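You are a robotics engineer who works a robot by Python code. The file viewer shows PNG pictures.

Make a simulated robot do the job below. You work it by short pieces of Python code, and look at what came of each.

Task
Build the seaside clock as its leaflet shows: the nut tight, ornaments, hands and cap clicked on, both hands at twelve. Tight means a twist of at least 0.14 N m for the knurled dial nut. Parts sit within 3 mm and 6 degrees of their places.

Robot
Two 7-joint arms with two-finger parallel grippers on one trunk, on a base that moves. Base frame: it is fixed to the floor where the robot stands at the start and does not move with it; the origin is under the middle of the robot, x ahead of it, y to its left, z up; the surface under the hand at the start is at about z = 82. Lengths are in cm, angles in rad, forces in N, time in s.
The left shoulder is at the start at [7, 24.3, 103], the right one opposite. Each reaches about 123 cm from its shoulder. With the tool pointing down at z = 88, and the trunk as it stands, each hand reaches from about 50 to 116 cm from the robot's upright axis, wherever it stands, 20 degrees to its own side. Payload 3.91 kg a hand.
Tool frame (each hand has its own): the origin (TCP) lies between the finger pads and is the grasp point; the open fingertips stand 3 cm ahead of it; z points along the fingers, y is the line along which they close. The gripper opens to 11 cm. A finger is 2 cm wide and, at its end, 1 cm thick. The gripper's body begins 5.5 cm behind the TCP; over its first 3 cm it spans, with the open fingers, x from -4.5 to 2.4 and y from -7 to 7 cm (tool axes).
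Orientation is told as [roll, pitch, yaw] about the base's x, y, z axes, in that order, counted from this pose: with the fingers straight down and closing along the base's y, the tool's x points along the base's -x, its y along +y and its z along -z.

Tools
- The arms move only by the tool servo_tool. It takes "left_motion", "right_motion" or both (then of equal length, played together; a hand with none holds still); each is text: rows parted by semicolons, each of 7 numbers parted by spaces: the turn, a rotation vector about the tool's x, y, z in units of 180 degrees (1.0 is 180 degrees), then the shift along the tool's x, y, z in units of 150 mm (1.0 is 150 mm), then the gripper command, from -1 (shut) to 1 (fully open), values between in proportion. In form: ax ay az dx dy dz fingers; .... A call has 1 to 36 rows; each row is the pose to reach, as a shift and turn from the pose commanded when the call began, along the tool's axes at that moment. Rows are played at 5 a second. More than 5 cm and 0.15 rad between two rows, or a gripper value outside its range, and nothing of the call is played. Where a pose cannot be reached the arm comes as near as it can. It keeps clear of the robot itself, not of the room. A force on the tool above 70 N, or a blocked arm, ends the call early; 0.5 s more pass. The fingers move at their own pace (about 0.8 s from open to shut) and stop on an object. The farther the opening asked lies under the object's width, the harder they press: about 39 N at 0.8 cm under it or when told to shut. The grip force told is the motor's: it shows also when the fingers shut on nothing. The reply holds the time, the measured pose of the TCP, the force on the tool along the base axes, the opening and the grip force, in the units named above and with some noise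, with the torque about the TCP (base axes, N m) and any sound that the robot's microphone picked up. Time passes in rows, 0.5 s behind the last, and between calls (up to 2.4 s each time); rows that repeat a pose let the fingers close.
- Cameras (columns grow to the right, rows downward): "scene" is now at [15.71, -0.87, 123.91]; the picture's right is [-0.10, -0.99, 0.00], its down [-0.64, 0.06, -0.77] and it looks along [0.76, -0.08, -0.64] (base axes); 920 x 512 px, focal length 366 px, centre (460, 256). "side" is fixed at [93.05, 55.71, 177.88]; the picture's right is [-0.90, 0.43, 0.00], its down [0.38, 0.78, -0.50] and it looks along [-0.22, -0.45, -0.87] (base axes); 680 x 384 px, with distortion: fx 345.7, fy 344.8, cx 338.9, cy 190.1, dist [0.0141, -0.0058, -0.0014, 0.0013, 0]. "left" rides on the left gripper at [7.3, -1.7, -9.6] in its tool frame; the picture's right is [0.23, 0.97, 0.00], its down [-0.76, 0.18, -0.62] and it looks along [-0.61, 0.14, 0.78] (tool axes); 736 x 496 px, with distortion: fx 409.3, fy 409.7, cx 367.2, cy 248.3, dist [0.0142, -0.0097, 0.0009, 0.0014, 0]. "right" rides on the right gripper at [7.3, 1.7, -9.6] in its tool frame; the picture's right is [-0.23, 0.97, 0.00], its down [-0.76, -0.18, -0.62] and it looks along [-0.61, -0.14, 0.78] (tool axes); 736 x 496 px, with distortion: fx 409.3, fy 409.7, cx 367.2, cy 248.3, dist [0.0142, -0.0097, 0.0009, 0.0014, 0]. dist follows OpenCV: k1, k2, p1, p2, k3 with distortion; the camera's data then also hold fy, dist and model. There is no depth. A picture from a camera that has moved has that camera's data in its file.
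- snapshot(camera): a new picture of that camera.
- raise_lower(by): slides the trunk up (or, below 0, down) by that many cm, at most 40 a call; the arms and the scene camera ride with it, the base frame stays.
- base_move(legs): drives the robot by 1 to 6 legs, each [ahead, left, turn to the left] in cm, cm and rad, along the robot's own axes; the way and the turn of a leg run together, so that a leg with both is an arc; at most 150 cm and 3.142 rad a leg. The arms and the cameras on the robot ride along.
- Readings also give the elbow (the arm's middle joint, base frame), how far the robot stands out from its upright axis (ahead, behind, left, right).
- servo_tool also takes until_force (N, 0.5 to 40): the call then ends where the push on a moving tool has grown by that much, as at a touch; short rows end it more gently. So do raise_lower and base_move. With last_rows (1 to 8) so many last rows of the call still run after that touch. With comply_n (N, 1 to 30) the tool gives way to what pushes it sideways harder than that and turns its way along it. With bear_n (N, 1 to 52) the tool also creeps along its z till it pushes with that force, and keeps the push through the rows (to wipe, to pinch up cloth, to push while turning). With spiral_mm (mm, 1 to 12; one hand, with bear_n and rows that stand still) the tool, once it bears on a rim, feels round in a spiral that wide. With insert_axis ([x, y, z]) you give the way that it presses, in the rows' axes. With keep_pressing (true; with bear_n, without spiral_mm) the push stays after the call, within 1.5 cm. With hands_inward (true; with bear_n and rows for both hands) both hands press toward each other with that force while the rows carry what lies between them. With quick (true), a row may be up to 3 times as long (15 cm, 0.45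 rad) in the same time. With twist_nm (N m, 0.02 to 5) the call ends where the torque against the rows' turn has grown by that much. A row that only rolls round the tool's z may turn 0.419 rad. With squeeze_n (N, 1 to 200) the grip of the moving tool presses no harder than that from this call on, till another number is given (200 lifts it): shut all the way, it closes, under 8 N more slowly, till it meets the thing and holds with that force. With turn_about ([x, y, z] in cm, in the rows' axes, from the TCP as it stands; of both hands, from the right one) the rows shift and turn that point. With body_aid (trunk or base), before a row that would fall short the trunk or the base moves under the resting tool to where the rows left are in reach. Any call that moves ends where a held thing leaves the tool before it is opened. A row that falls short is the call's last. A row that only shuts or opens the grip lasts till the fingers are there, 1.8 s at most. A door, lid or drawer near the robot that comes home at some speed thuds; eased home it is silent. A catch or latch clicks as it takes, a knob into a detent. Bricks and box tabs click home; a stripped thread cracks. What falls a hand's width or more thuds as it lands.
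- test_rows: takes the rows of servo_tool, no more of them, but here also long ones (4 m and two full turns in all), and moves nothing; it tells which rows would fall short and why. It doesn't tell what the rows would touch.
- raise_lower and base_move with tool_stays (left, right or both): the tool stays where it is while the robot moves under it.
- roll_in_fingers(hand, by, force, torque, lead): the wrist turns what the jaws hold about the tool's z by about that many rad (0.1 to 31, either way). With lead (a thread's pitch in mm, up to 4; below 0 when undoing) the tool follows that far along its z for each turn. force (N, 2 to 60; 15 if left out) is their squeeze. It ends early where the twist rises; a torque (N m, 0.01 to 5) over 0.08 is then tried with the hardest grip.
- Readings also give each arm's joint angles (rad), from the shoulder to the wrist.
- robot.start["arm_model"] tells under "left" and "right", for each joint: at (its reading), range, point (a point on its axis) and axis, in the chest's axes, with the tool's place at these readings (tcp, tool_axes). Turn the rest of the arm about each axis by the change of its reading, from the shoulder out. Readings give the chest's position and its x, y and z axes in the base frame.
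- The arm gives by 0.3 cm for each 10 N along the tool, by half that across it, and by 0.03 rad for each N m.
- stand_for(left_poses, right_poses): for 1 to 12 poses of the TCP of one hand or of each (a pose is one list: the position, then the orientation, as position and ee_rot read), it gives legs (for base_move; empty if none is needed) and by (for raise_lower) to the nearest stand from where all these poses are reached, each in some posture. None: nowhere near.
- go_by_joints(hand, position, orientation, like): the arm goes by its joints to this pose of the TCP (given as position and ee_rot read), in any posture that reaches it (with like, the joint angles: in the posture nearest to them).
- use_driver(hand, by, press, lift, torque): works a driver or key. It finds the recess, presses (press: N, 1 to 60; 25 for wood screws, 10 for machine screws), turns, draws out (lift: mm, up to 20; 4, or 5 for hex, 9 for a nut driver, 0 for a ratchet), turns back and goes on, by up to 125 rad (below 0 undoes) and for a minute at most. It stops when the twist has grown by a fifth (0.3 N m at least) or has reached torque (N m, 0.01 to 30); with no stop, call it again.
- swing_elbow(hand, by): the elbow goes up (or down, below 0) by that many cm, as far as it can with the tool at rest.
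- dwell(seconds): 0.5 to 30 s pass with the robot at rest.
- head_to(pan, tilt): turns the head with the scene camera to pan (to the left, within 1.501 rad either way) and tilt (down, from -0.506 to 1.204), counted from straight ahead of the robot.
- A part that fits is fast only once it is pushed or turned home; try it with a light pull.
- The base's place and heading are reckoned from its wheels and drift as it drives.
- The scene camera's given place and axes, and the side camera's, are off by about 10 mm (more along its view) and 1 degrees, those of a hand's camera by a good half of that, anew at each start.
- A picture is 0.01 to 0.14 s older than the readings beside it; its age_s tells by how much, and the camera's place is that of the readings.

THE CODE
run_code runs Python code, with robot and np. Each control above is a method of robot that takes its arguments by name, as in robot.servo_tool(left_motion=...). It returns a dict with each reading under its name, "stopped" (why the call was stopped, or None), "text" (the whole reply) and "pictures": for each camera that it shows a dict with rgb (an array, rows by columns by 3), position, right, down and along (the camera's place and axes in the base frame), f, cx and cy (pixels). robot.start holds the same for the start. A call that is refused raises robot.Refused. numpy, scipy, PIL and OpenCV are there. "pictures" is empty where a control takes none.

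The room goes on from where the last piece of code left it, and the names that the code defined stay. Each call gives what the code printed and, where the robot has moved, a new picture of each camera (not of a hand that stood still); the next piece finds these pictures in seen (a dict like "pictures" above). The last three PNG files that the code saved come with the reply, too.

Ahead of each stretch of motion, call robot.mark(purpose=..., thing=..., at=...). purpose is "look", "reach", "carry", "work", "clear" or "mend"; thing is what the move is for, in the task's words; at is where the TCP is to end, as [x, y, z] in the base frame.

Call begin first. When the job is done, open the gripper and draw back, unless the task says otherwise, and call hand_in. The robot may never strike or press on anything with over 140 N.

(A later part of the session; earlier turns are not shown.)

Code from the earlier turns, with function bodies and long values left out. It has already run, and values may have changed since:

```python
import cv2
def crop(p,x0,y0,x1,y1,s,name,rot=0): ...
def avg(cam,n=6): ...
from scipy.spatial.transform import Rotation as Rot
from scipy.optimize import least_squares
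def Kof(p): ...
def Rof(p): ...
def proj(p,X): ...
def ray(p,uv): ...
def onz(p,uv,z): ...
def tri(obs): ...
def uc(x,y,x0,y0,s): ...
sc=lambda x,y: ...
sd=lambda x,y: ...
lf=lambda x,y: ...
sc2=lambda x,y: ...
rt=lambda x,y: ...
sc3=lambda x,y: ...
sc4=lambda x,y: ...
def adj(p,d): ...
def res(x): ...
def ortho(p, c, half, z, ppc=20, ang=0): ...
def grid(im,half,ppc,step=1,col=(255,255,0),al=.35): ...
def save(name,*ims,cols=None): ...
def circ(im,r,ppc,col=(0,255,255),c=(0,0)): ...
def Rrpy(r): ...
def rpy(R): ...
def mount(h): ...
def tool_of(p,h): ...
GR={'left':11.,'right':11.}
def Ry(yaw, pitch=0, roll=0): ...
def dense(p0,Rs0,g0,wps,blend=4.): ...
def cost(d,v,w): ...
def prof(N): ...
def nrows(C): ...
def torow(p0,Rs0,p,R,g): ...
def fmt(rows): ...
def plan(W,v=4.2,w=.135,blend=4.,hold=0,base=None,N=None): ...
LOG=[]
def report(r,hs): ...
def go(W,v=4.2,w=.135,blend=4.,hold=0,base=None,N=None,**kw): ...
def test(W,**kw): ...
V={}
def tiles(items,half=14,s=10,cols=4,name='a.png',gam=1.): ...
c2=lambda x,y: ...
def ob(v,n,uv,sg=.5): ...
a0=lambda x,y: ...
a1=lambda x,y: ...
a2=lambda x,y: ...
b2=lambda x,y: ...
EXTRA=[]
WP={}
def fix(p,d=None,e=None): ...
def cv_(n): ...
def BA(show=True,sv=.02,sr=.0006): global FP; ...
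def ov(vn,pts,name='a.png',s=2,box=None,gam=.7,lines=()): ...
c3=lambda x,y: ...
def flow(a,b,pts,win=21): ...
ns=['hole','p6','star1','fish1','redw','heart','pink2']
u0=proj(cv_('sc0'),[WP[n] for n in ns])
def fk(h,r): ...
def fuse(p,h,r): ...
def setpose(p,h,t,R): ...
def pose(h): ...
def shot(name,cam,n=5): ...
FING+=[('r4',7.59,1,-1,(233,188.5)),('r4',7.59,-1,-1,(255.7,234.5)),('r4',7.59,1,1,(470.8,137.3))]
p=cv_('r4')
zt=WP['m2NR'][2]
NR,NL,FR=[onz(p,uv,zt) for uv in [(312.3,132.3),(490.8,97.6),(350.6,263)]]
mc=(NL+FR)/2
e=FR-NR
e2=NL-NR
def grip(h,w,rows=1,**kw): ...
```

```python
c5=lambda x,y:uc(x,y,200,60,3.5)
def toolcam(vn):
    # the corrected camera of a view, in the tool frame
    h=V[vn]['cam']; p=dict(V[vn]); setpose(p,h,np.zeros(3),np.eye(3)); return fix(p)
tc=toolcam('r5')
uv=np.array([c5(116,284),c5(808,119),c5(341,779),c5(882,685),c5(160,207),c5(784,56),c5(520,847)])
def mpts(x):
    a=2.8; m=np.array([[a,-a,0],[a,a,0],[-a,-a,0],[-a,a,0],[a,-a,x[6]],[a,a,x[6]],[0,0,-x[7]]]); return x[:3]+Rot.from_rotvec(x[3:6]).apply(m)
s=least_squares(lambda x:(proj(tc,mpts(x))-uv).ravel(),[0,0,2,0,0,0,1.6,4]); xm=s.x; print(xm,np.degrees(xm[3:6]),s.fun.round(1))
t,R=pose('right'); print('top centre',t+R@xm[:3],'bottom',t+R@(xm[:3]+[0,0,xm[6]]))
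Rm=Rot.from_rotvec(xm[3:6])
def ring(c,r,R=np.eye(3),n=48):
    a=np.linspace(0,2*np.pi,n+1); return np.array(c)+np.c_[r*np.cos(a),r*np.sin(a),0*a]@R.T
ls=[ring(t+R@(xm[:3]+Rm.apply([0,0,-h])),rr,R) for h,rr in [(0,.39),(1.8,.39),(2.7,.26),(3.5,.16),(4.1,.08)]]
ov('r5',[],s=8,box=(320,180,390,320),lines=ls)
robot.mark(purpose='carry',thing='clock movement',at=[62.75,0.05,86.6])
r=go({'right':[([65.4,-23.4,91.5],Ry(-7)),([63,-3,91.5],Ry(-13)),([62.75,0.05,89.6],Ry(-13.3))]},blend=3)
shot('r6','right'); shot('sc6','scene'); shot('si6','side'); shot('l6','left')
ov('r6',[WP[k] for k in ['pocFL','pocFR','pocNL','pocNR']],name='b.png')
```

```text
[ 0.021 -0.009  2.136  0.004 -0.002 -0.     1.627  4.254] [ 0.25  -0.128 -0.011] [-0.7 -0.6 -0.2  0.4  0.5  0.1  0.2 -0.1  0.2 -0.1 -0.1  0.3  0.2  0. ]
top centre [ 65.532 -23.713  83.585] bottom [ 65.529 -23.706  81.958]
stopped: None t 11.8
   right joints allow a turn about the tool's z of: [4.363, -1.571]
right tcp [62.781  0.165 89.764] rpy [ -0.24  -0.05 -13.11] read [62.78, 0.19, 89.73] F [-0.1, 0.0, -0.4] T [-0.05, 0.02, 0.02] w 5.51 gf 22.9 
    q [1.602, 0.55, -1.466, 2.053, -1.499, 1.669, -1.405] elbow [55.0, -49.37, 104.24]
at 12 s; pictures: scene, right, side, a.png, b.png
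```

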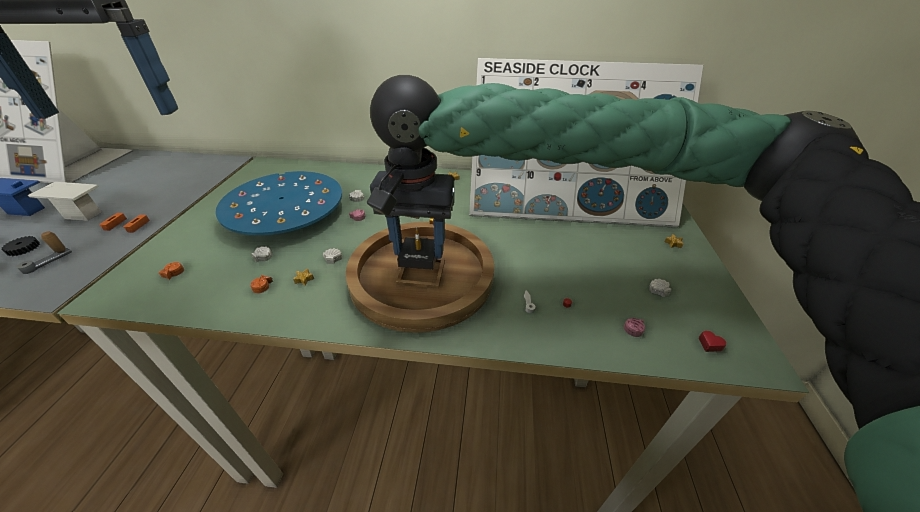

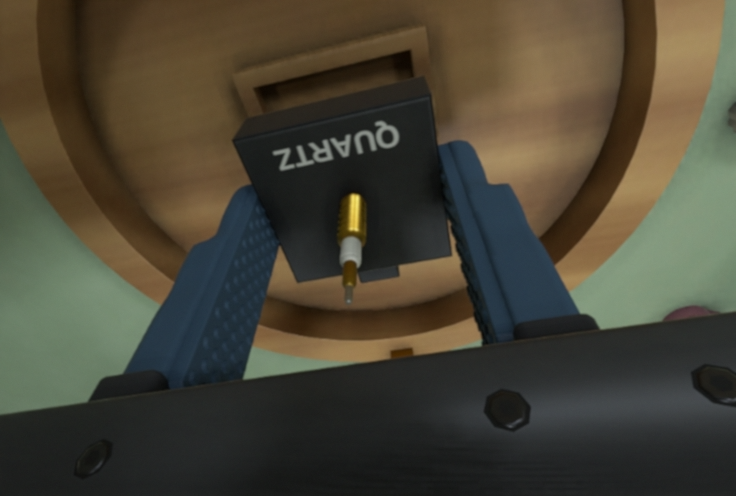

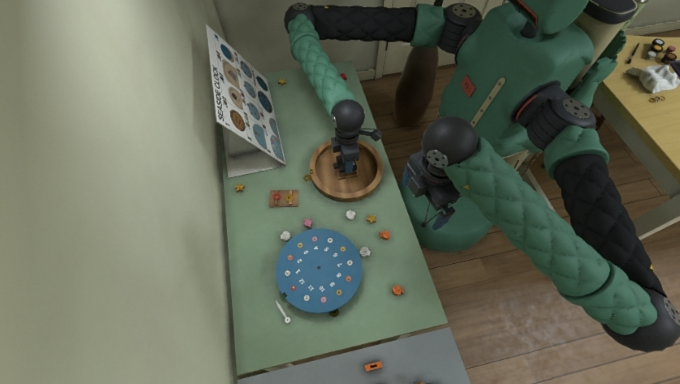

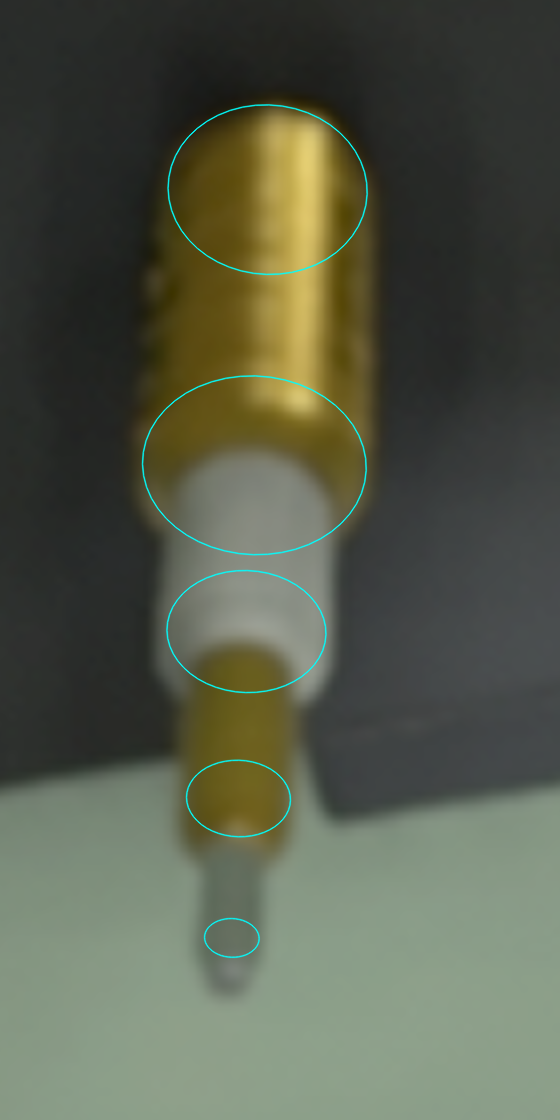

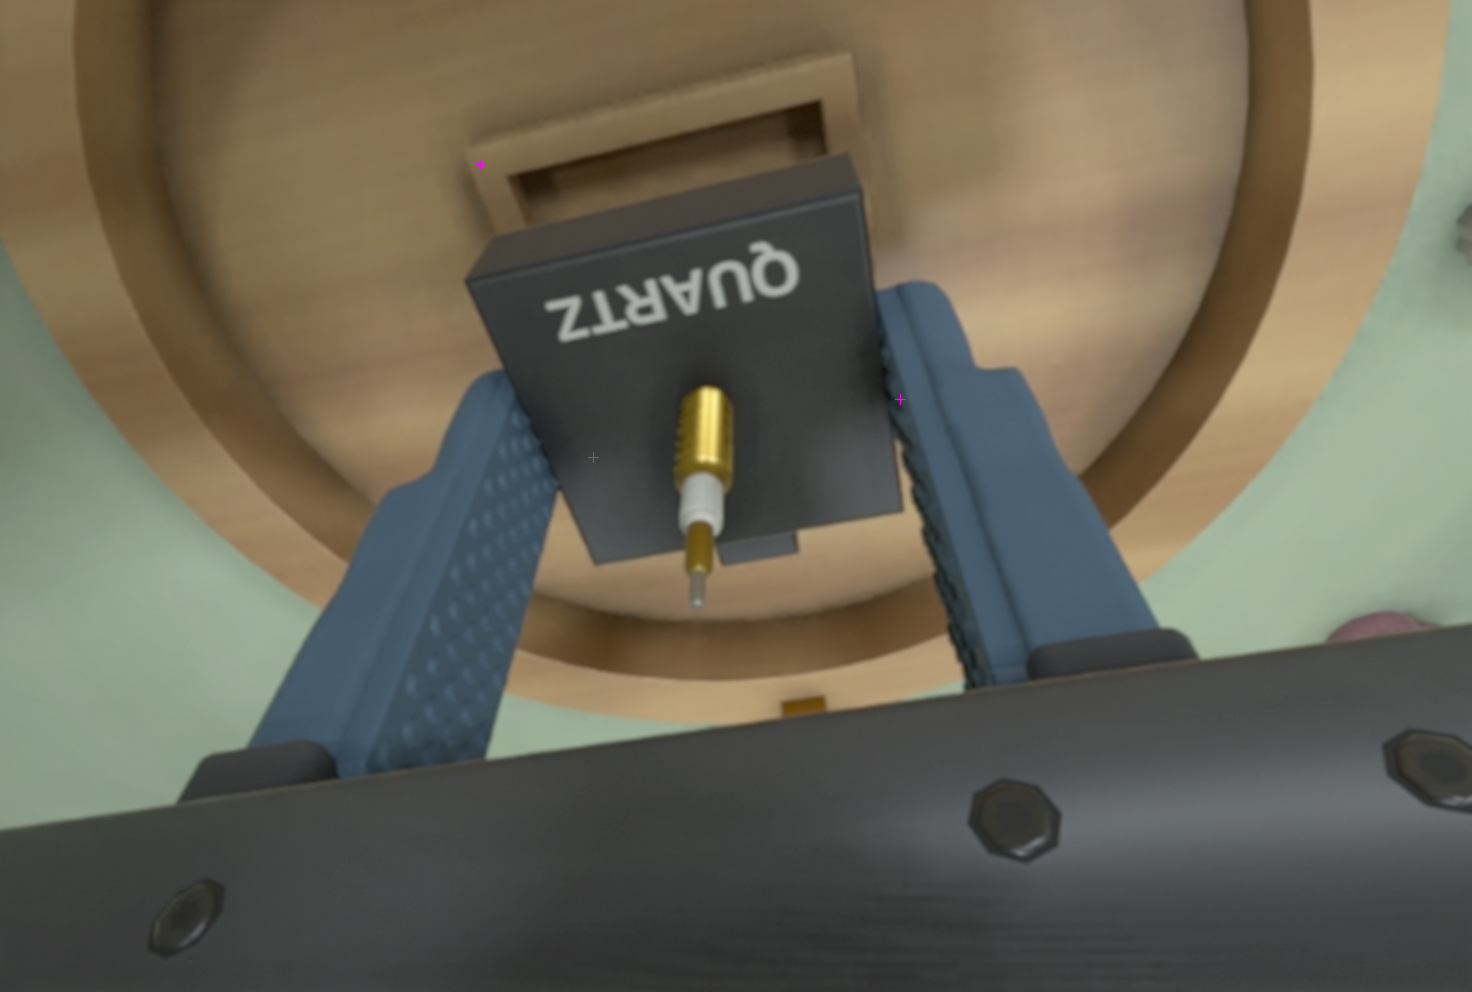

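```python
from scipy.ndimage import map_coordinates, gaussian_filter
def edges(vn,X,p=None,rng=4,mask=None,thr=4,sig=.7):
    # for a 3D curve X: nearest strong edge along the picture normal
    p=p or cv_(vn); im=gaussian_filter(V[vn]['rgb'].astype(float),(sig,sig,0)); u=proj(p,X); tg=np.gradient(u,axis=0); nr=np.c_[-tg[:,1],tg[:,0]]; nr/=np.linalg.norm(nr,axis=1,keepdims=True)+1e-9
    d=np.arange(-rng,rng+.01,.25); S=u[:,None]+nr[:,None]*d[None,:,None]
    I=np.stack([map_coordinates(im[...,k],[S[...,1],S[...,0]],order=1,mode='nearest') for k in range(3)],-1)
    g=np.linalg.norm(I[:,4:]-I[:,:-4],axis=-1); dd=d[2:-2]; g=gaussian_filter(g,(0,1.5)); k=g.argmax(1); H,W_=im.shape[:2]
    ok=(k>0)&(k<len(dd)-1)&(g.max(1)>thr)&(u[:,0]>3)&(u[:,0]<W_-4)&(u[:,1]>3)&(u[:,1]<H-4)
    kk=np.clip(k,1,len(dd)-2); i=np.arange(len(u)); a,b,c=g[i,kk-1],g[i,kk],g[i,kk+1]; off=dd[kk]+.25*.5*(a-c)/np.minimum(a-2*b+c,-1e-6)
    if mask is not None: ok&=mask(u)
    return u+nr*off[:,None],nr,ok
def efit(model,x0,views,rngs=(5,3,2),prior=None,masks={},thr=4,cams_=None):
    # model(x)-> list of curves, or a dict of such lists by view
    x=np.array(x0,float); Cm={v:(cams_ or {}).get(v) or cv_(v) for v in views}
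    get=lambda m,v: m[v] if isinstance(m,dict) else m
    for rg in rngs:
        m=model(x); E={v:[edges(v,c,Cm[v],rg,masks.get(v),thr) for c in get(m,v)] for v in views}
        def res(x):
            m=model(x); r=[((proj(Cm[v],c)-e[0])*e[1]).sum(1)[e[2]]/.5 for v in views for c,e in zip(get(m,v),E[v])]
            return np.concatenate(r+([np.atleast_1d(prior(x))] if prior else []))
        s=least_squares(res,x,loss='cauchy',x_scale='jac'); x=s.x
    efit.info=(len(s.fun),np.median(np.abs(s.fun))*.5); return x
def seg(a,b,n=20,e=.08): return np.array(a)+np.linspace(e,1-e,n)[:,None]*(np.array(b)-np.array(a))
def Rz(d): return Rot.from_euler('z',d,degrees=True).as_matrix()
def polymask(*polys):
    m=np.zeros((520,940),np.uint8)
    for q in polys: cv2.fillPoly(m,[np.array(q,np.int32)],1)
    return lambda u: m[np.clip(u[:,1].astype(int),0,519),np.clip(u[:,0].astype(int),0,939)]==0
def casem(x):
    c=np.array([x[0],x[1],0]); R=Rz(x[2]); o=[ring(c+[0,0,x[3]],x[4],n=200),ring(c+[0,0,x[3]],x[5],n=200)]
    for a in (x[7],x[8]):
        q=[c+R@[sx*a,sy*a,x[6]] for sx,sy in [(1,1),(-1,1),(-1,-1),(1,-1)]]; o+=[seg(q[i],q[i+1]) for i in range(3)]
    return o
for n,uv in [('pocNR',c3(467,152)),('pocNL',c3(851,54))]: ob('r6',n,uv,.8)
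EXTRA.append(lambda W:(W['m2NRb'][2]-81.96)/.05)
BA(sv=.05,sr=.0012)
mk={'r6':polymask([(228,135),(245,112),(430,72),(445,138),(480,135),(620,320),(736,300),(736,500),(0,500),(0,400),(110,370),(235,180)]),'r0':polymask([(522,115),(580,115),(736,210),(736,400),(522,400)])}
xc=efit(casem,[62.7,.1,-13.3,84.9,12,10.2,83.3,2.9,3.45],['r6','r0','l0','sc0'],masks=mk,rngs=(6,3,2)); print(xc,efit.info)
xc6=efit(casem,xc,['r6'],masks=mk,rngs=(3,2),prior=lambda x:(x-xc)[[3,6]]/.01); print(xc6,efit.info)
ov('r6',[],lines=casem(xc6)); print(pose('right')[0])
```

```text
scene [-0.083 -1.113  0.266] [0.355 0.881 0.253] sd [0.215 0.311 0.168] [0.277 0.184 0.132]
side [-0.165 -0.207 -0.115] [0.017 0.587 0.148] sd [0.583 0.466 0.374] [0.237 0.309 0.235]
left [ 0.08  -0.222 -0.449] [ 0.568 -0.265 -0.137] sd [0.057 0.095 0.102] [0.223 0.188 0.092]
right [ 0.45  -0.     0.979] [ 0.172 -0.057 -0.126] sd [0.038 0.089 0.102] [0.207 0.143 0.074]
finger [0.964 2.932 0.076] [0.009 0.119 0.031] max res 2.1 cost 31.688428978411537 381
{}
[ 62.548  -0.035 -13.244  84.826  12.04   10.248  83.361   2.826   3.434] (889, np.float64(0.33374382706667544))
[ 62.565  -0.052 -13.214  84.82   12.053  10.253  83.366   2.845   3.453] (169, np.float64(0.10515453324580272))
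[62.781  0.165 89.764]
at 12 s; pictures: a.png
```

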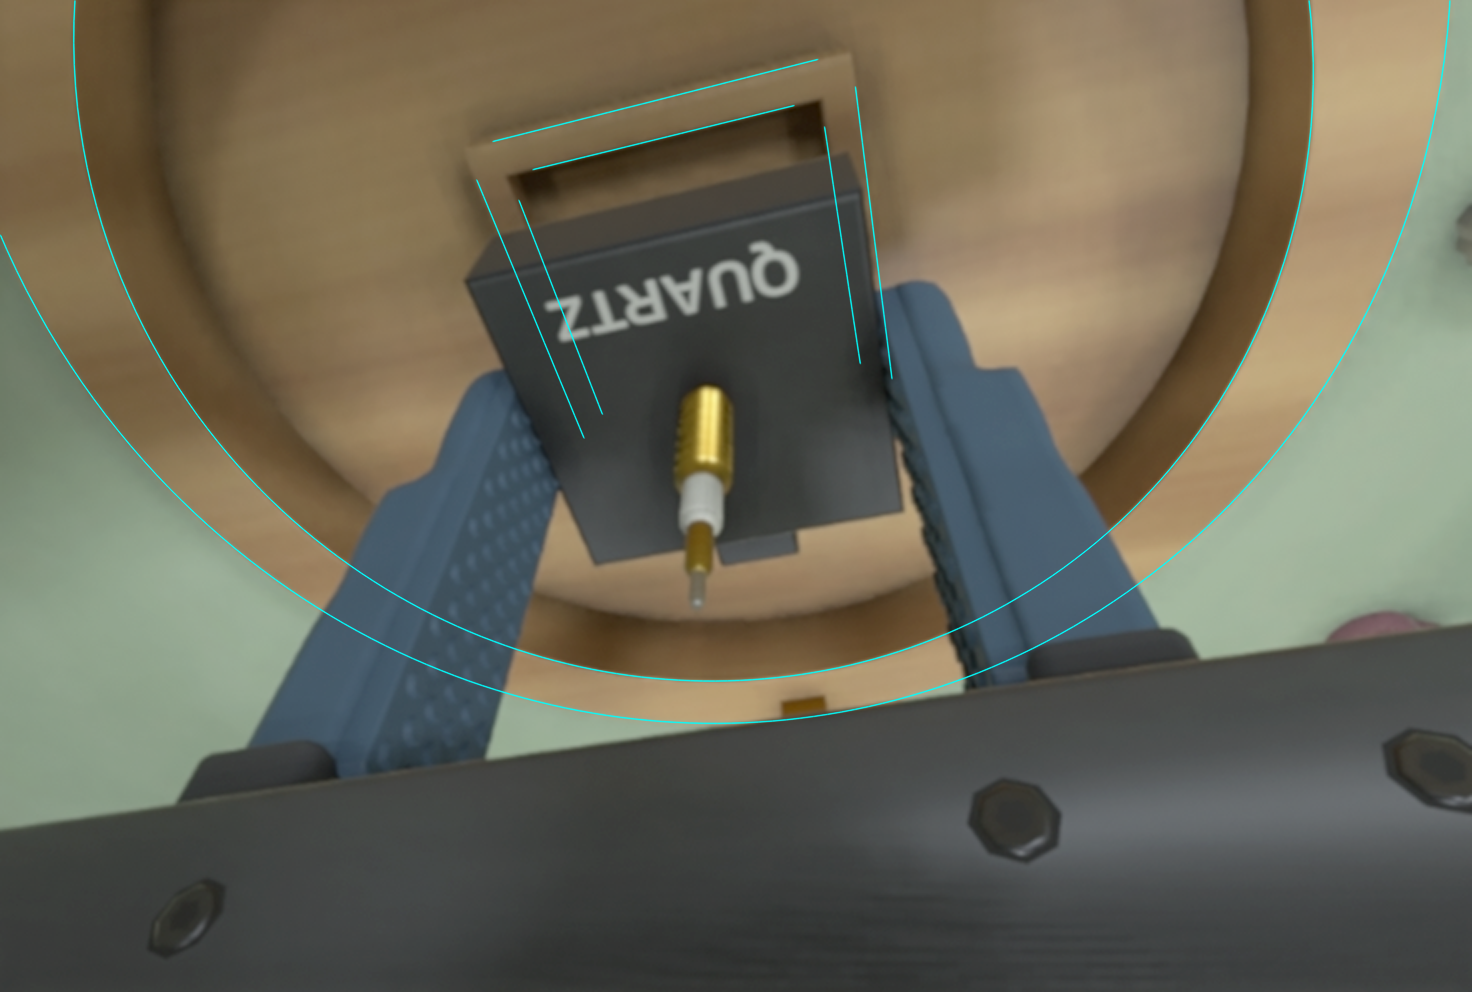

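```python
r=go({'right':[([62.585,-0.045,88.6],Ry(-13.2)),([62.585,-0.045,87.45],Ry(-13.2))]},v=1.2,blend=.5,hold=1)
shot('r7','right')
x7=efit(casem,xc6,['r7'],masks=mk,rngs=(6,3,2),prior=lambda x:(x-xc6)[[4,5,7,8]]/.003); print(x7,efit.info)
t,R=pose('right'); print('movement bottom',t+R@(xm[:3]+Rm.apply([0,0,xm[6]])))
ov('r7',[],lines=casem(x7)[:2],s=4,box=(180,20,500,200))
```

```text
stopped: None t 12.9
   right joints allow a turn about the tool's z of: [4.363, -1.571]
right tcp [62.678 -0.261 87.297] rpy [  0.12   0.06 -13.13] read [62.66, -0.24, 87.37] F [-0.1, -0.5, -1.8] T [-0.01, 0.03, -0.01] w 5.51 gf 22.8 
    q [1.571, 0.56, -1.48, 2.065, -1.536, 1.646, -1.408] elbow [54.91, -49.88, 102.83]
[ 62.634  -0.167 -13.359  84.727  12.054  10.251  83.406   2.865   3.454] (172, np.float64(0.14741471660350694))
movement bottom [62.655 -0.264 83.534]
at 13 s; pictures: scene, right, side, a.png
```

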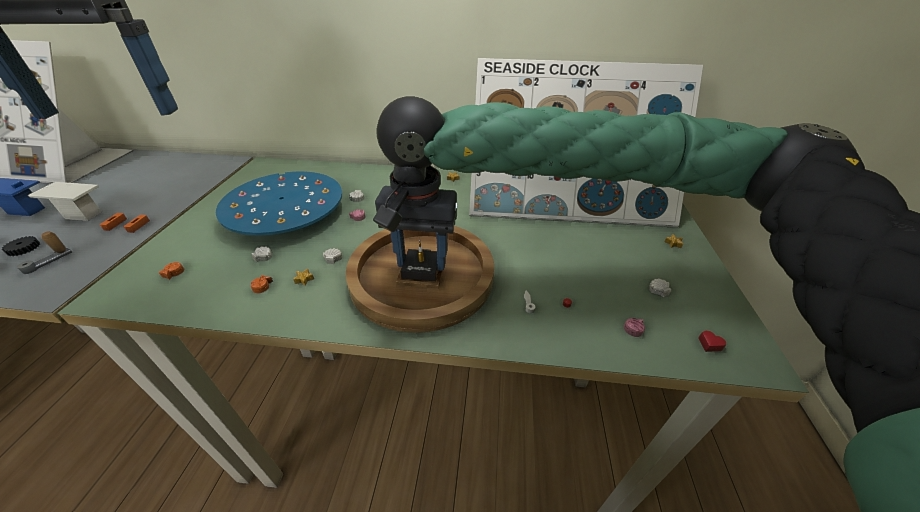

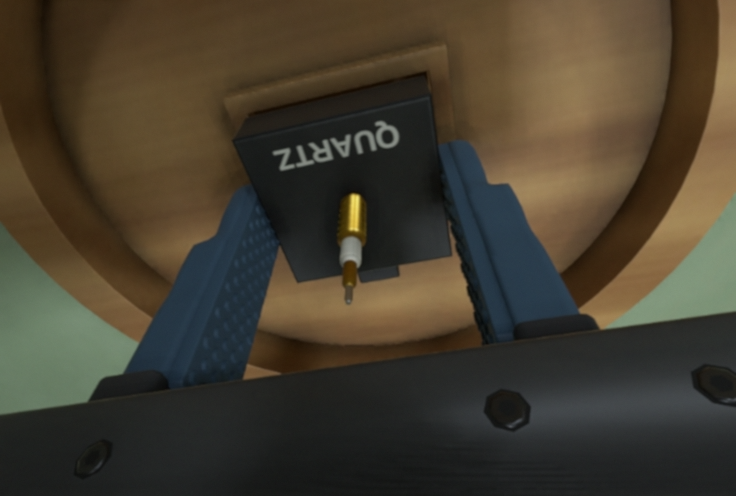

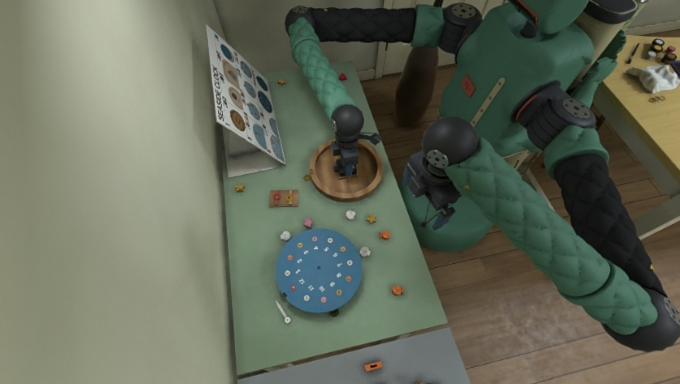

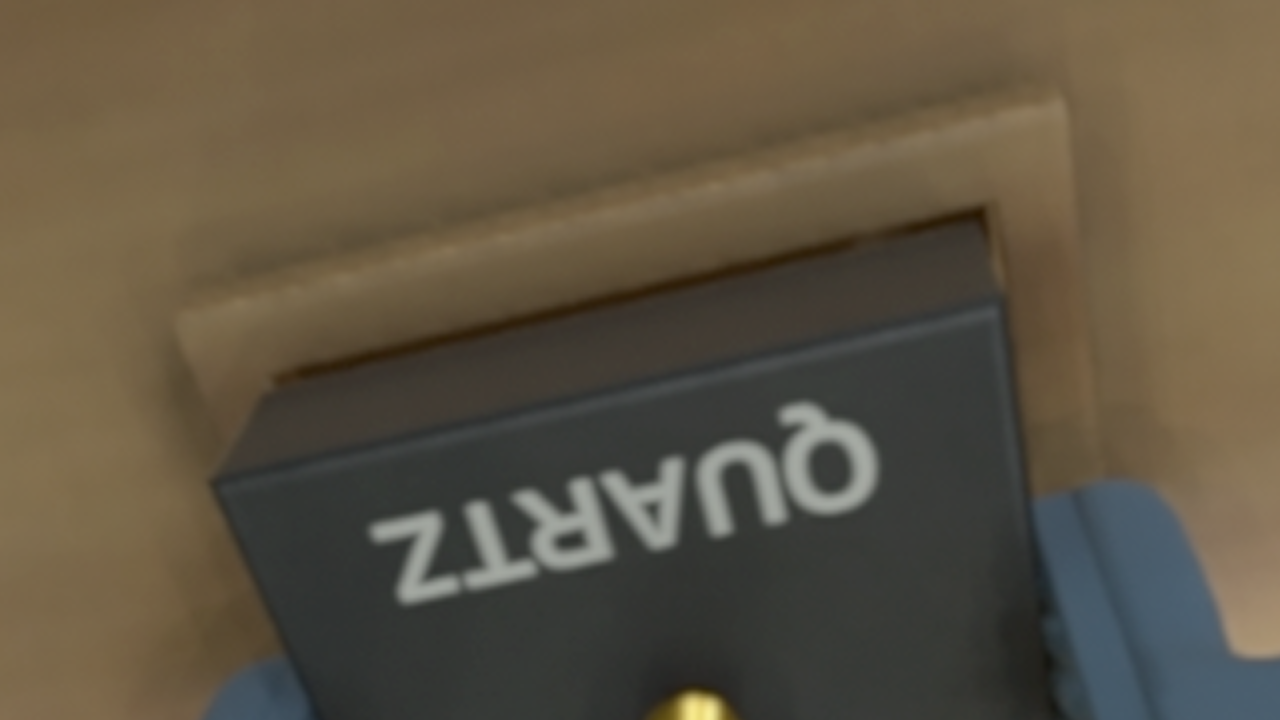

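```python
def rel(h,ds,g=None,**kw):
    # rows as shifts along the base axes
    t,R=pose(h); g=GR[h] if g is None else g
    r=robot.servo_tool(**{h+'_motion':fmt([np.r_[0,0,0,R.T@np.array(d,float)/15,2*g/11-1] for d in ds])},**kw); GR[h]=g; report(r,[h]); return r
robot.mark(purpose='carry',thing='clock movement',at=[62.65,-0.17,86.5])
r=rel('right',[[-.01,.08,0],[-.01,.08,-.1]]+[[-.01,.08,-z] for z in (.3,.5,.7,.9,1.1)],until_force=5)
shot('r8','right'); ov('r8',[],s=4,box=(180,20,500,200))
```

```text
stopped: stopped in row 4 (right hand): the force on the tool changed by as much as was asked; the commanded pose now lies on the row's line, as far along as the tool got t 14.3
   right joints allow a turn about the tool's z of: [4.363, -1.571] | stopped in row 4 (right hand): the force on the tool changed by as much as was asked; the commanded pose now lies on the row's line, as far along as the tool got
right tcp [62.679 -0.138 87.235] rpy [  0.19  -0.03 -13.16] read [62.71, -0.19, 87.3] F [1.2, 1.0, 1.3] T [0.0, -0.02, -0.02] w 5.51 gf 23.1 
    q [1.569, 0.56, -1.48, 2.065, -1.538, 1.644, -1.405] elbow [54.47, -49.53, 103.0]
at 14 s; pictures: scene, side, a.png
```

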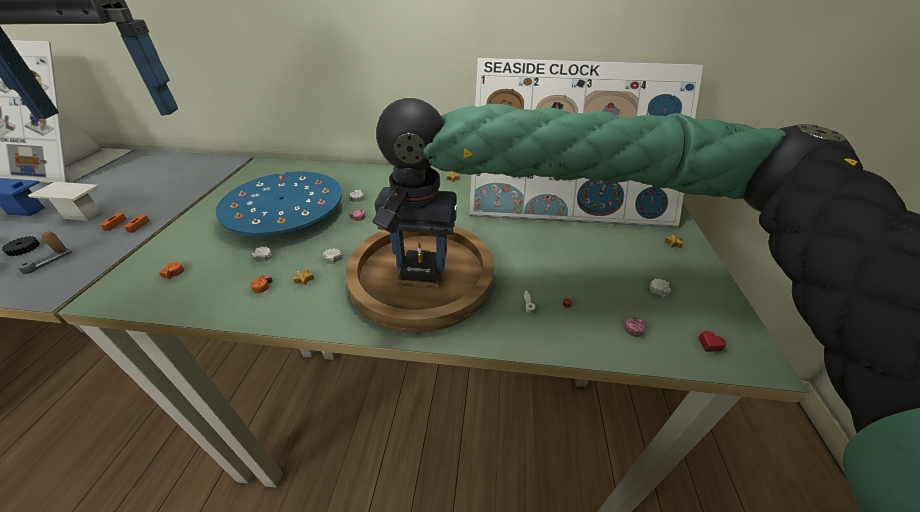

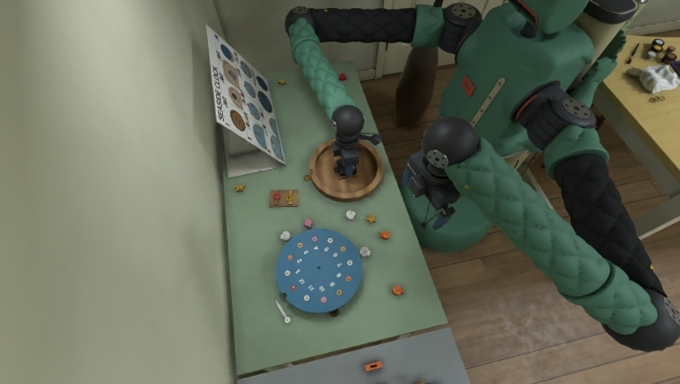

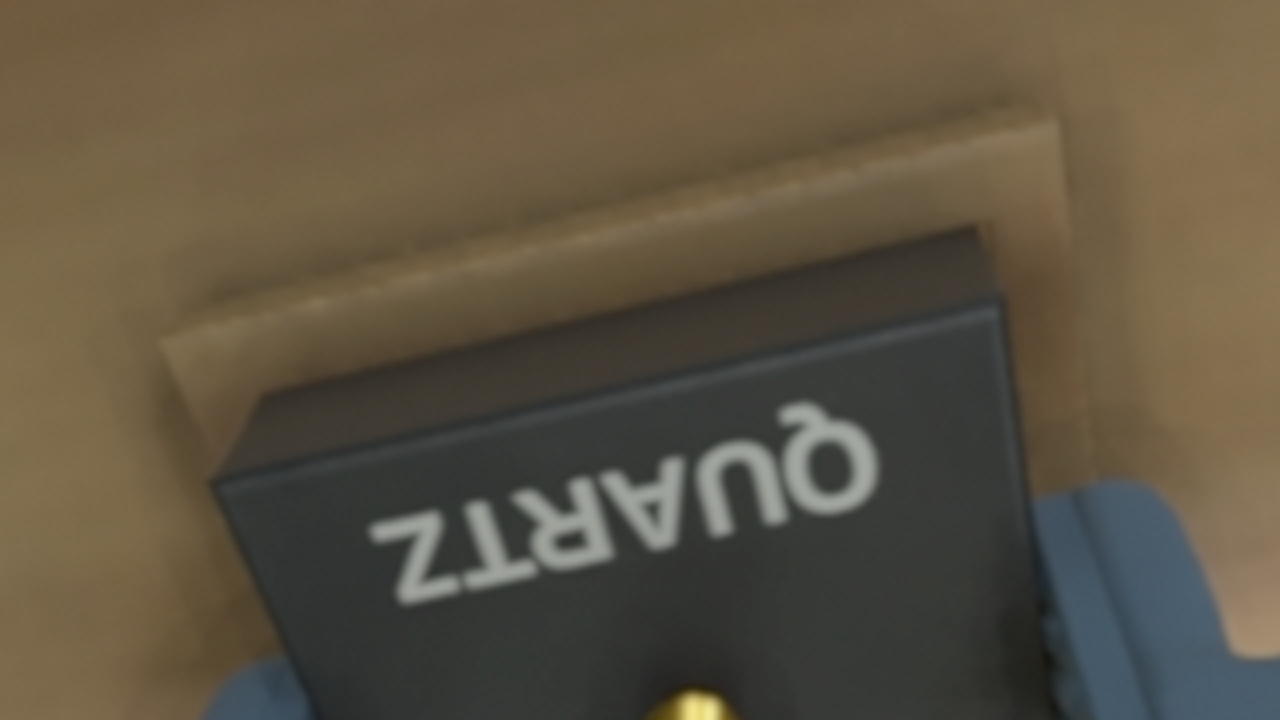

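```python
robot.mark(purpose='work',thing='clock movement',at=[62.7,-0.15,86.55])
r=rel('right',[[0,0,0]]*2,bear_n=9,spiral_mm=2)
shot('r9','right'); ov('r9',[],s=4,box=(180,20,500,200))
```

```text
stopped: stopped in row 2 (right hand): it sank and bears again, or is held from two sides; the commanded pose is now the measured one t 17.2
   right joints allow a turn about the tool's z of: [4.363, -1.571] | the right tool went since the first touch: [0.09, 0.02, -0.64] | stopped in row 2 (right hand): it sank and bears again, or is held from two sides; the commanded pose is now the measured one
right tcp [62.685 -0.08  86.543] rpy [  0.07   0.09 -13.26] read [62.7, -0.07, 86.54] F [0.2, -0.5, 1.7] T [0.02, 0.06, -0.01] w 5.51 gf 23.4 
    q [1.562, 0.557, -1.485, 2.063, -1.546, 1.642, -1.405] elbow [54.88, -49.95, 102.45]
at 17 s; pictures: scene, right, side, a.png
```

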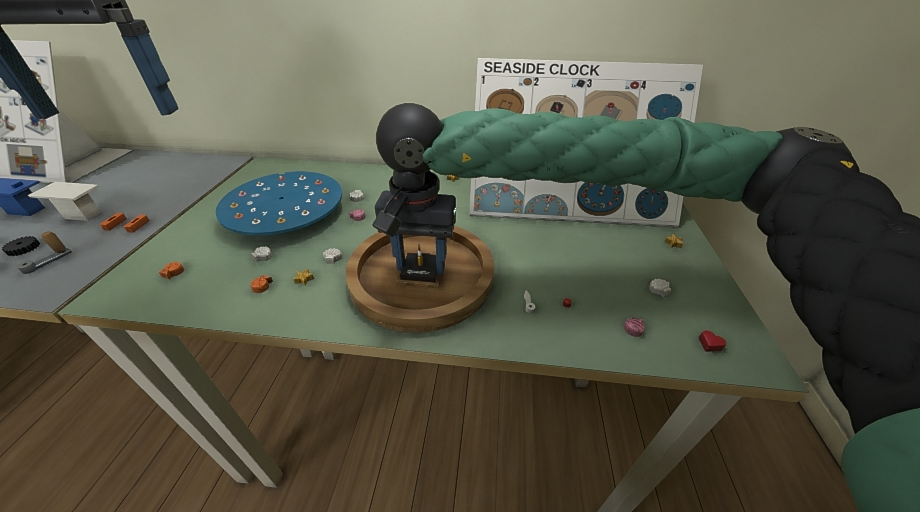

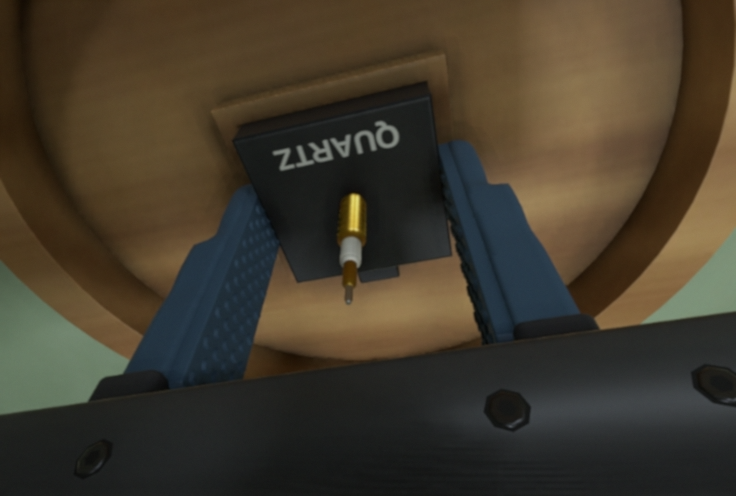

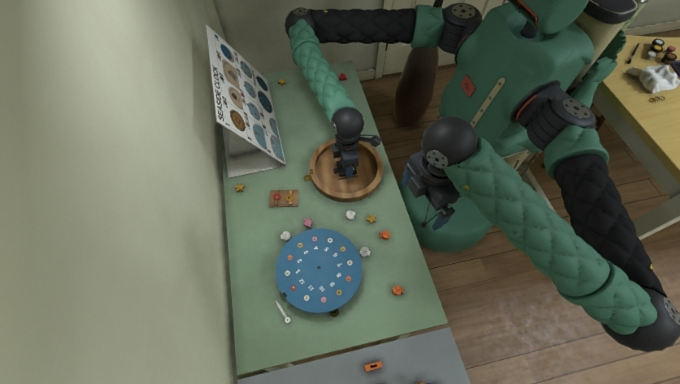

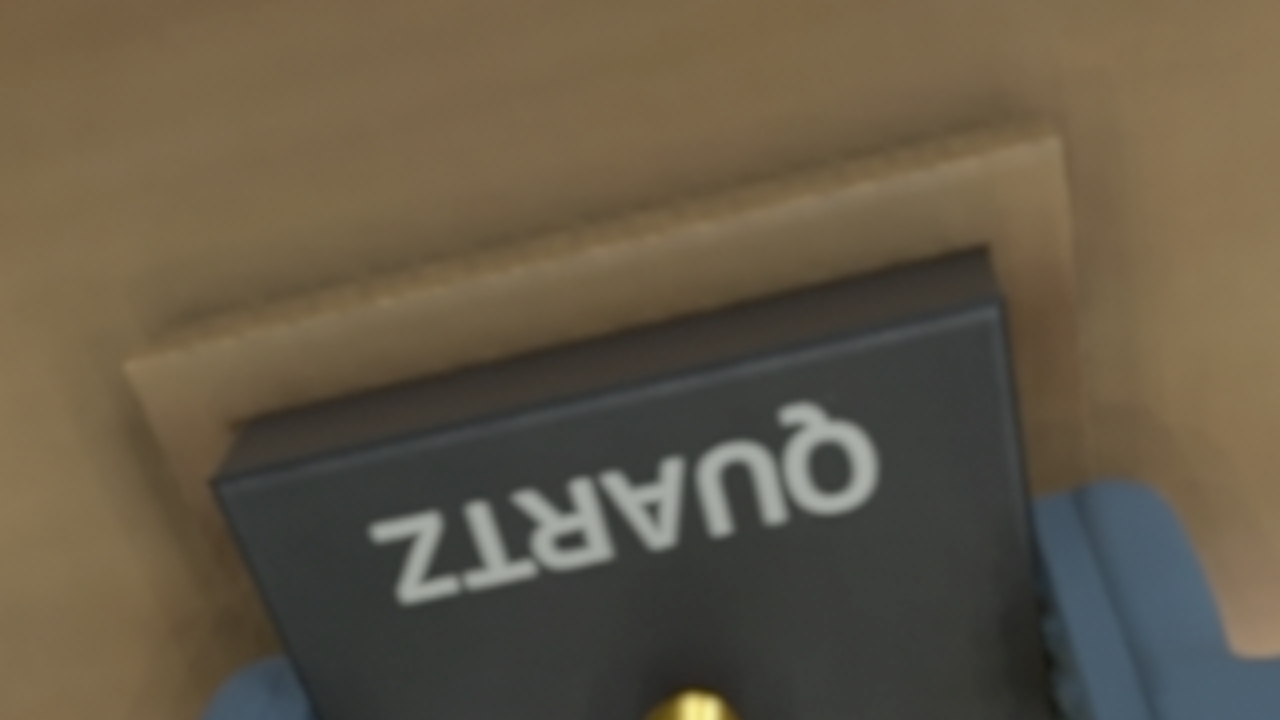

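```python
t,R=pose('right'); SH=t+R@xm[:3]; print('shaft base',SH)
robot.mark(purpose='clear',thing='clock movement',at=[62.7,-0.1,93])
r=grip('right',7.)
rw=WP['redw']; print(rw,WP['brassw'])
Wp={'right':[([62.7,-.1,93.5],Ry(-22),7.),([rw[0]-1.5,rw[1],93],Ry(-105),3.6),([rw[0],rw[1],89.3],Ry(-113.6),3.4)]}
test(Wp)
robot.mark(purpose='reach',thing='red washer',at=[rw[0],rw[1],86])
r=go(Wp,blend=2.5,w=.145)
shot('r10','right'); shot('sc10','scene'); ov('r10',[WP['redw'],WP['brassw'],WP['rackc'],WP['rackc2']],s=3,box=(120,0,620,330))
```

```text
shaft base [62.661 -0.08  84.407]
stopped: None t 17.9
   right joints allow a turn about the tool's z of: [4.363, -1.571]
right tcp [62.665 -0.084 86.496] rpy [  0.04   0.13 -13.26] read [62.68, -0.08, 86.49] F [-0.1, 0.0, 0.0] T [0.01, 0.0, -0.02] w 7.01 gf 0.0 
    q [1.562, 0.557, -1.485, 2.063, -1.546, 1.642, -1.405] elbow [54.98, -49.71, 102.39]
[86.933  0.06  83.468] [83.585  2.073 83.304]
15 rows: every row is in reach
stopped: None t 21.7
   right joints allow a turn about the tool's z of: [3.142, -2.793]
right tcp [86.778  0.058 89.256] rpy [  -0.11    0.1  -113.53] read [86.87, 0.11, 89.3] F [-0.4, -0.2, -0.4] T [-0.03, 0.01, -0.03] w 3.38 gf 0.0 
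    q [1.621, 0.398, -1.52, 1.456, -1.538, 1.637, -0.101] elbow [58.32, -41.71, 105.7]
at 22 s; pictures: scene, right, side, a.png
```

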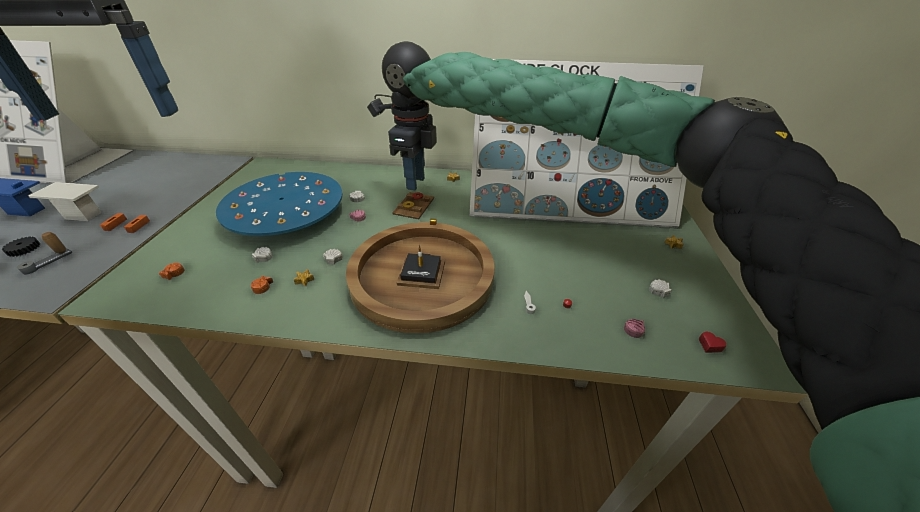

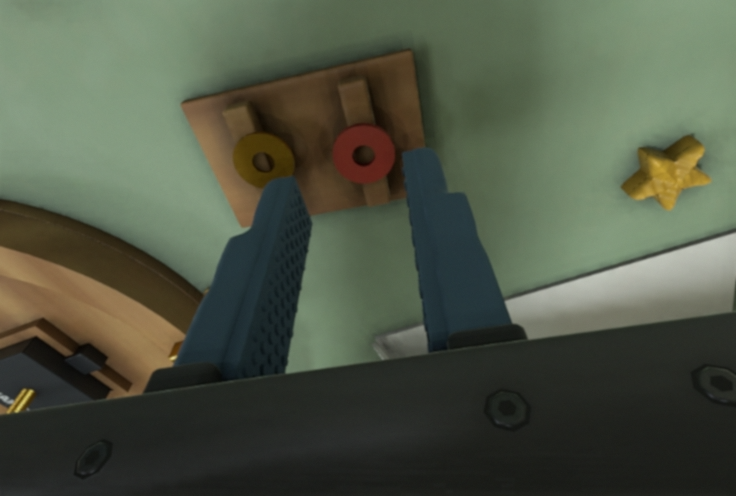

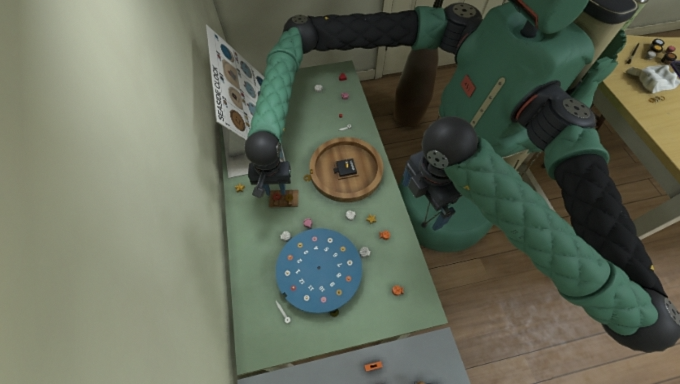

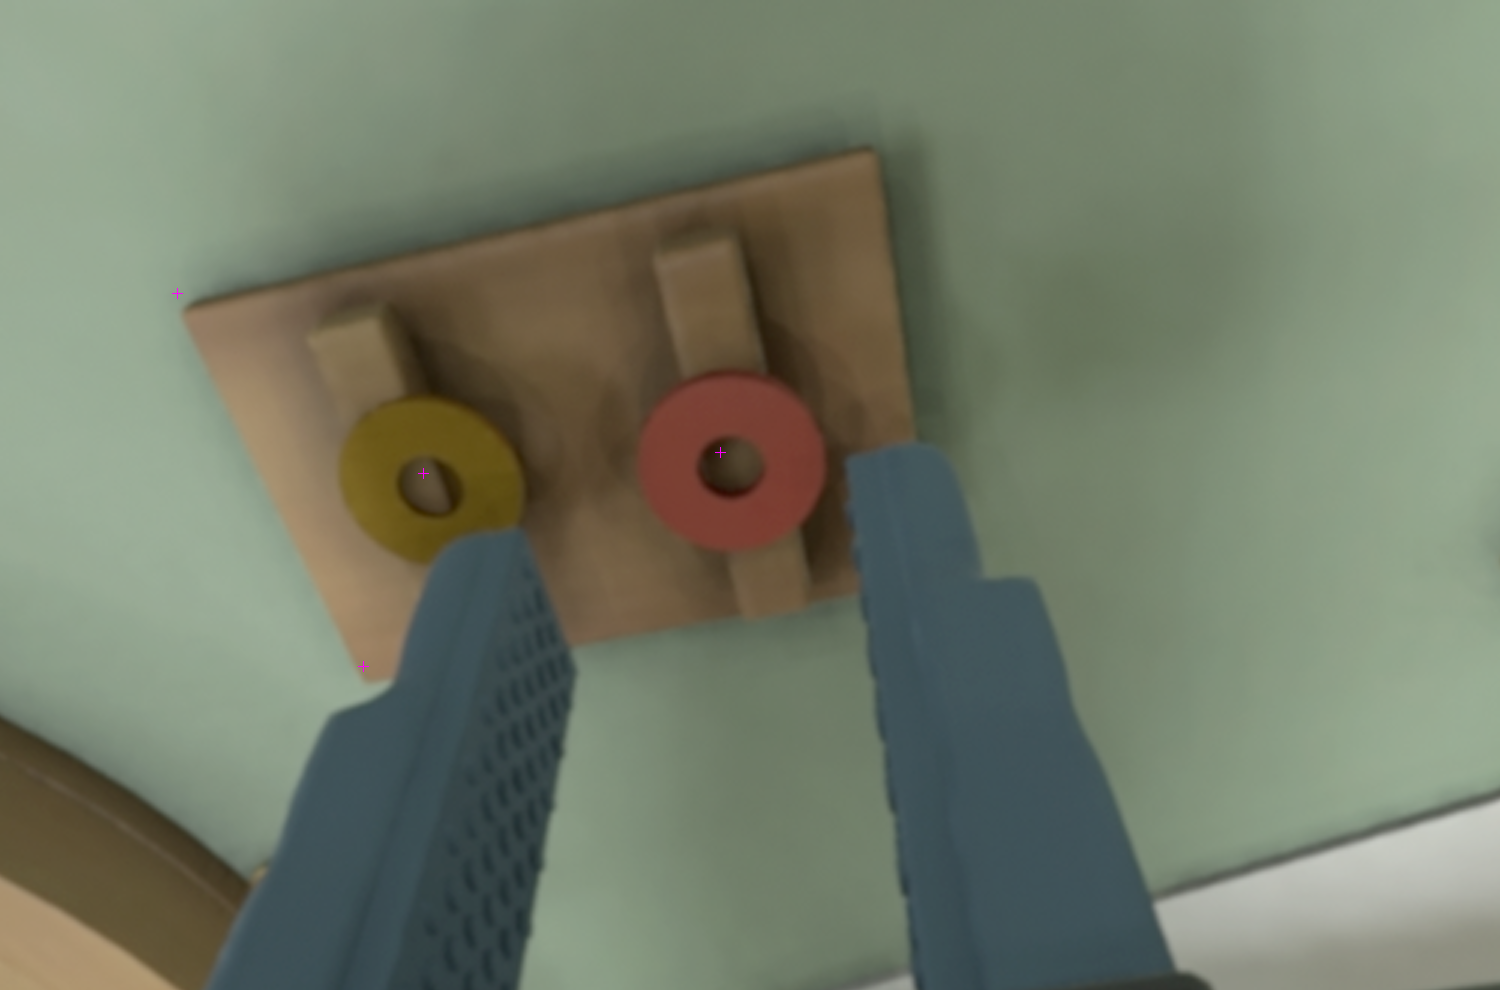

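```python
k=lambda x,y:uc(x,y,120,0,3)
ob('r10','redw',k(731,467),.4); ob('r10','brassw',k(431,486),.4); ob('r10','rackc',k(184,313)); ob('r10','rackc2',k(366,683)); ob('r10','star3',(666,174),2.)
FING+=[('r10',3.38,1,-1,k(521,528)),('r10',3.38,-1,-1,k(578,668)),('r10',3.38,1,1,k(845,458))]
BA(sv=.05,sr=.0012)
print(WP['redw'],WP['brassw'],WP['rackc'],WP['rackc2'],WP['star3'])
def washer(x): return [ring(x[:3],x[3]),ring(x[:3],x[4])]
for n in ['redw','brassw']:
    x=efit(washer,np.r_[WP[n],1.2,.44],['r10'],prior=lambda x:(x[2]-WP[n][2])/.001,rngs=(4,2)); print(n,x,efit.info)
    x=efit(washer,x,['r10','l0'],rngs=(2,2)); print(n,x,efit.info)
p=cv_('r10'); a,b=onz(p,k(184,313),82.26),onz(p,k(877,152),82.26); print(np.degrees(np.arctan2(*(b-a)[[1,0]])))
ov('r10',[],s=8,box=(220,100,420,210))
```

```text
scene [-0.121 -1.125  0.327] [0.367 0.946 0.299] sd [0.219 0.311 0.159] [0.273 0.184 0.13 ]
side [-0.199 -0.364  0.01 ] [-0.012  0.598  0.204] sd [0.582 0.468 0.319] [0.243 0.312 0.231]
left [ 0.138 -0.207 -0.451] [ 0.597 -0.46  -0.146] sd [0.044 0.092 0.094] [0.205 0.143 0.089]
right [0.465 0.022 0.983] [ 0.233 -0.11  -0.133] sd [0.035 0.086 0.092] [0.179 0.132 0.072]
finger [0.964 2.923 0.073] [0.007 0.114 0.018] max res 2.2 cost 38.55872946850296 403
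{'r10': [('star3', [0.9, 1.4])]}
[86.936 -0.121 83.499] [83.563  1.95  83.354] [82.163  5.317 82.212] [79.82  -0.038 82.406] [96.269 -8.589 82.783]
redw [86.924 -0.181 83.499  1.201  0.433] (97, np.float64(0.08901649505113514))
redw [86.959 -0.135 83.612  1.192  0.43 ] (182, np.float64(0.1448384208190548))
brassw [83.536  1.889 83.354  1.208  0.44 ] (89, np.float64(0.32666623612277657))
brassw [83.578  1.911 83.43   1.199  0.436] (159, np.float64(0.2401373575042117))
-24.313084376060274
at 22 s; pictures: a.png
```

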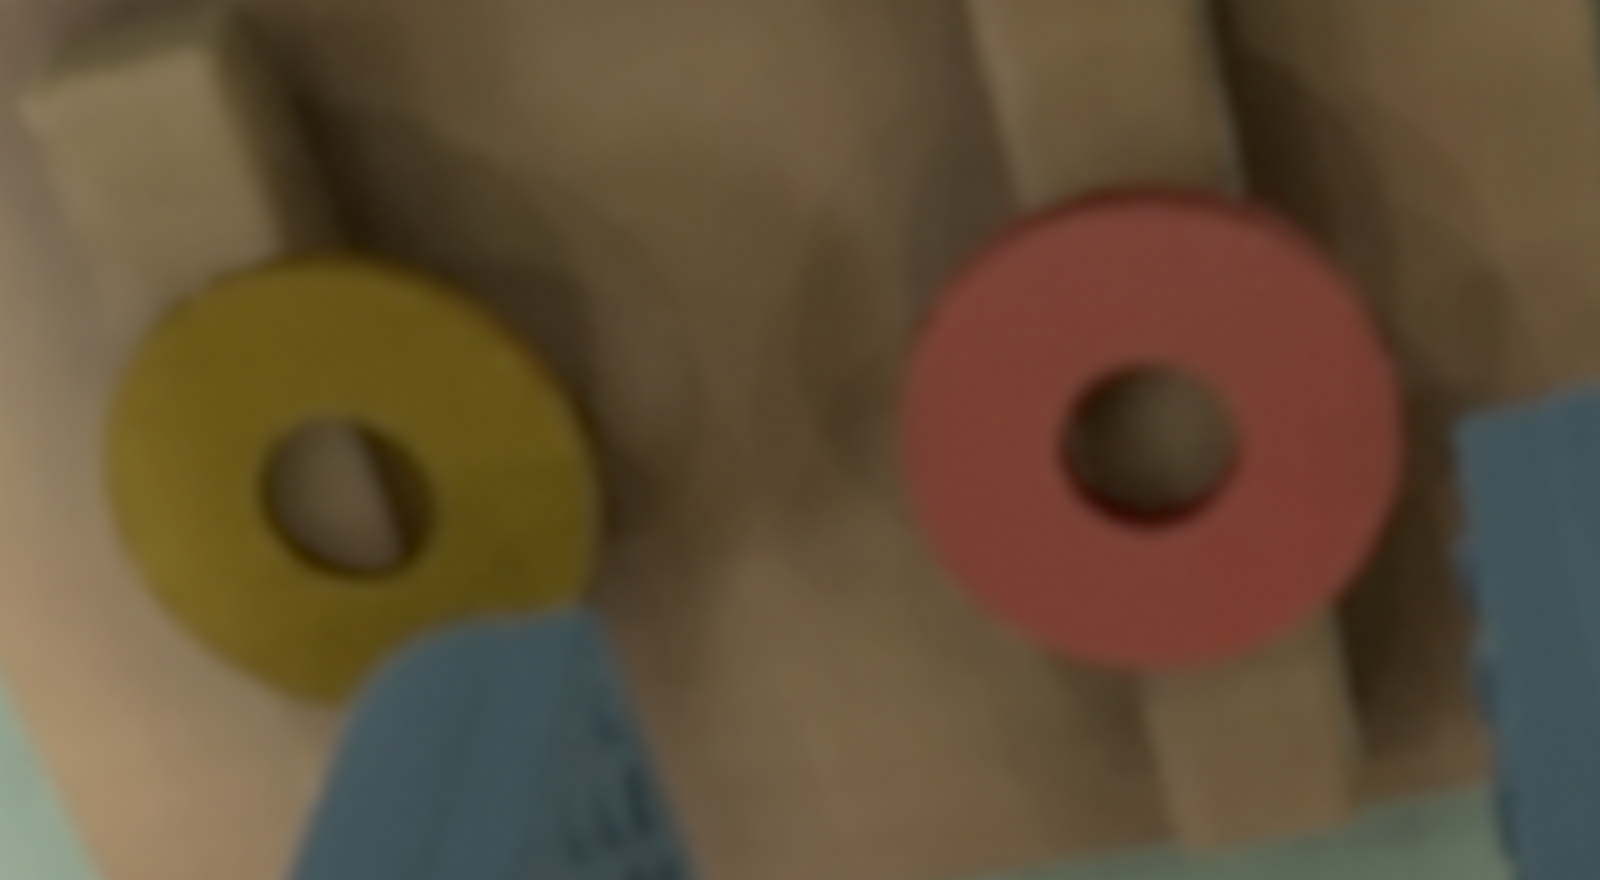

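```python
rw=np.array([86.93,-.165,83.5])
r=go({'right':[([rw[0],rw[1],88],Ry(-114.3),2.9),([rw[0],rw[1],86.85],Ry(-114.3),2.75)]},v=1.5,blend=.5)
shot('r11','right')
x=efit(washer,np.r_[rw,1.2,.435],['r11'],prior=lambda x:(x[3:]-[1.2,.435])/.002,rngs=(8,4,2)); print(x,efit.info)
t,R=pose('right'); print('in tool',R.T@(x[:3]-t))
ov('r11',[],s=5,box=(180,80,460,260),lines=washer(x))
```

```text
stopped: None t 23.0
   right joints allow a turn about the tool's z of: [3.142, -2.793]
right tcp [86.98  -0.094 87.07 ] rpy [   0.27    0.1  -114.29] read [87.0, -0.06, 87.05] F [-0.5, 1.1, -0.2] T [0.01, -0.01, -0.05] w 2.8 gf 0.1 
    q [1.602, 0.4, -1.534, 1.459, -1.56, 1.614, -0.089] elbow [58.56, -42.05, 104.45]
[86.954 -0.195 83.519  1.2    0.436] (83, np.float64(0.11231580614088818))
in tool [-0.11   0.002  3.55 ]
at 23 s; pictures: scene, right, side, a.png
```

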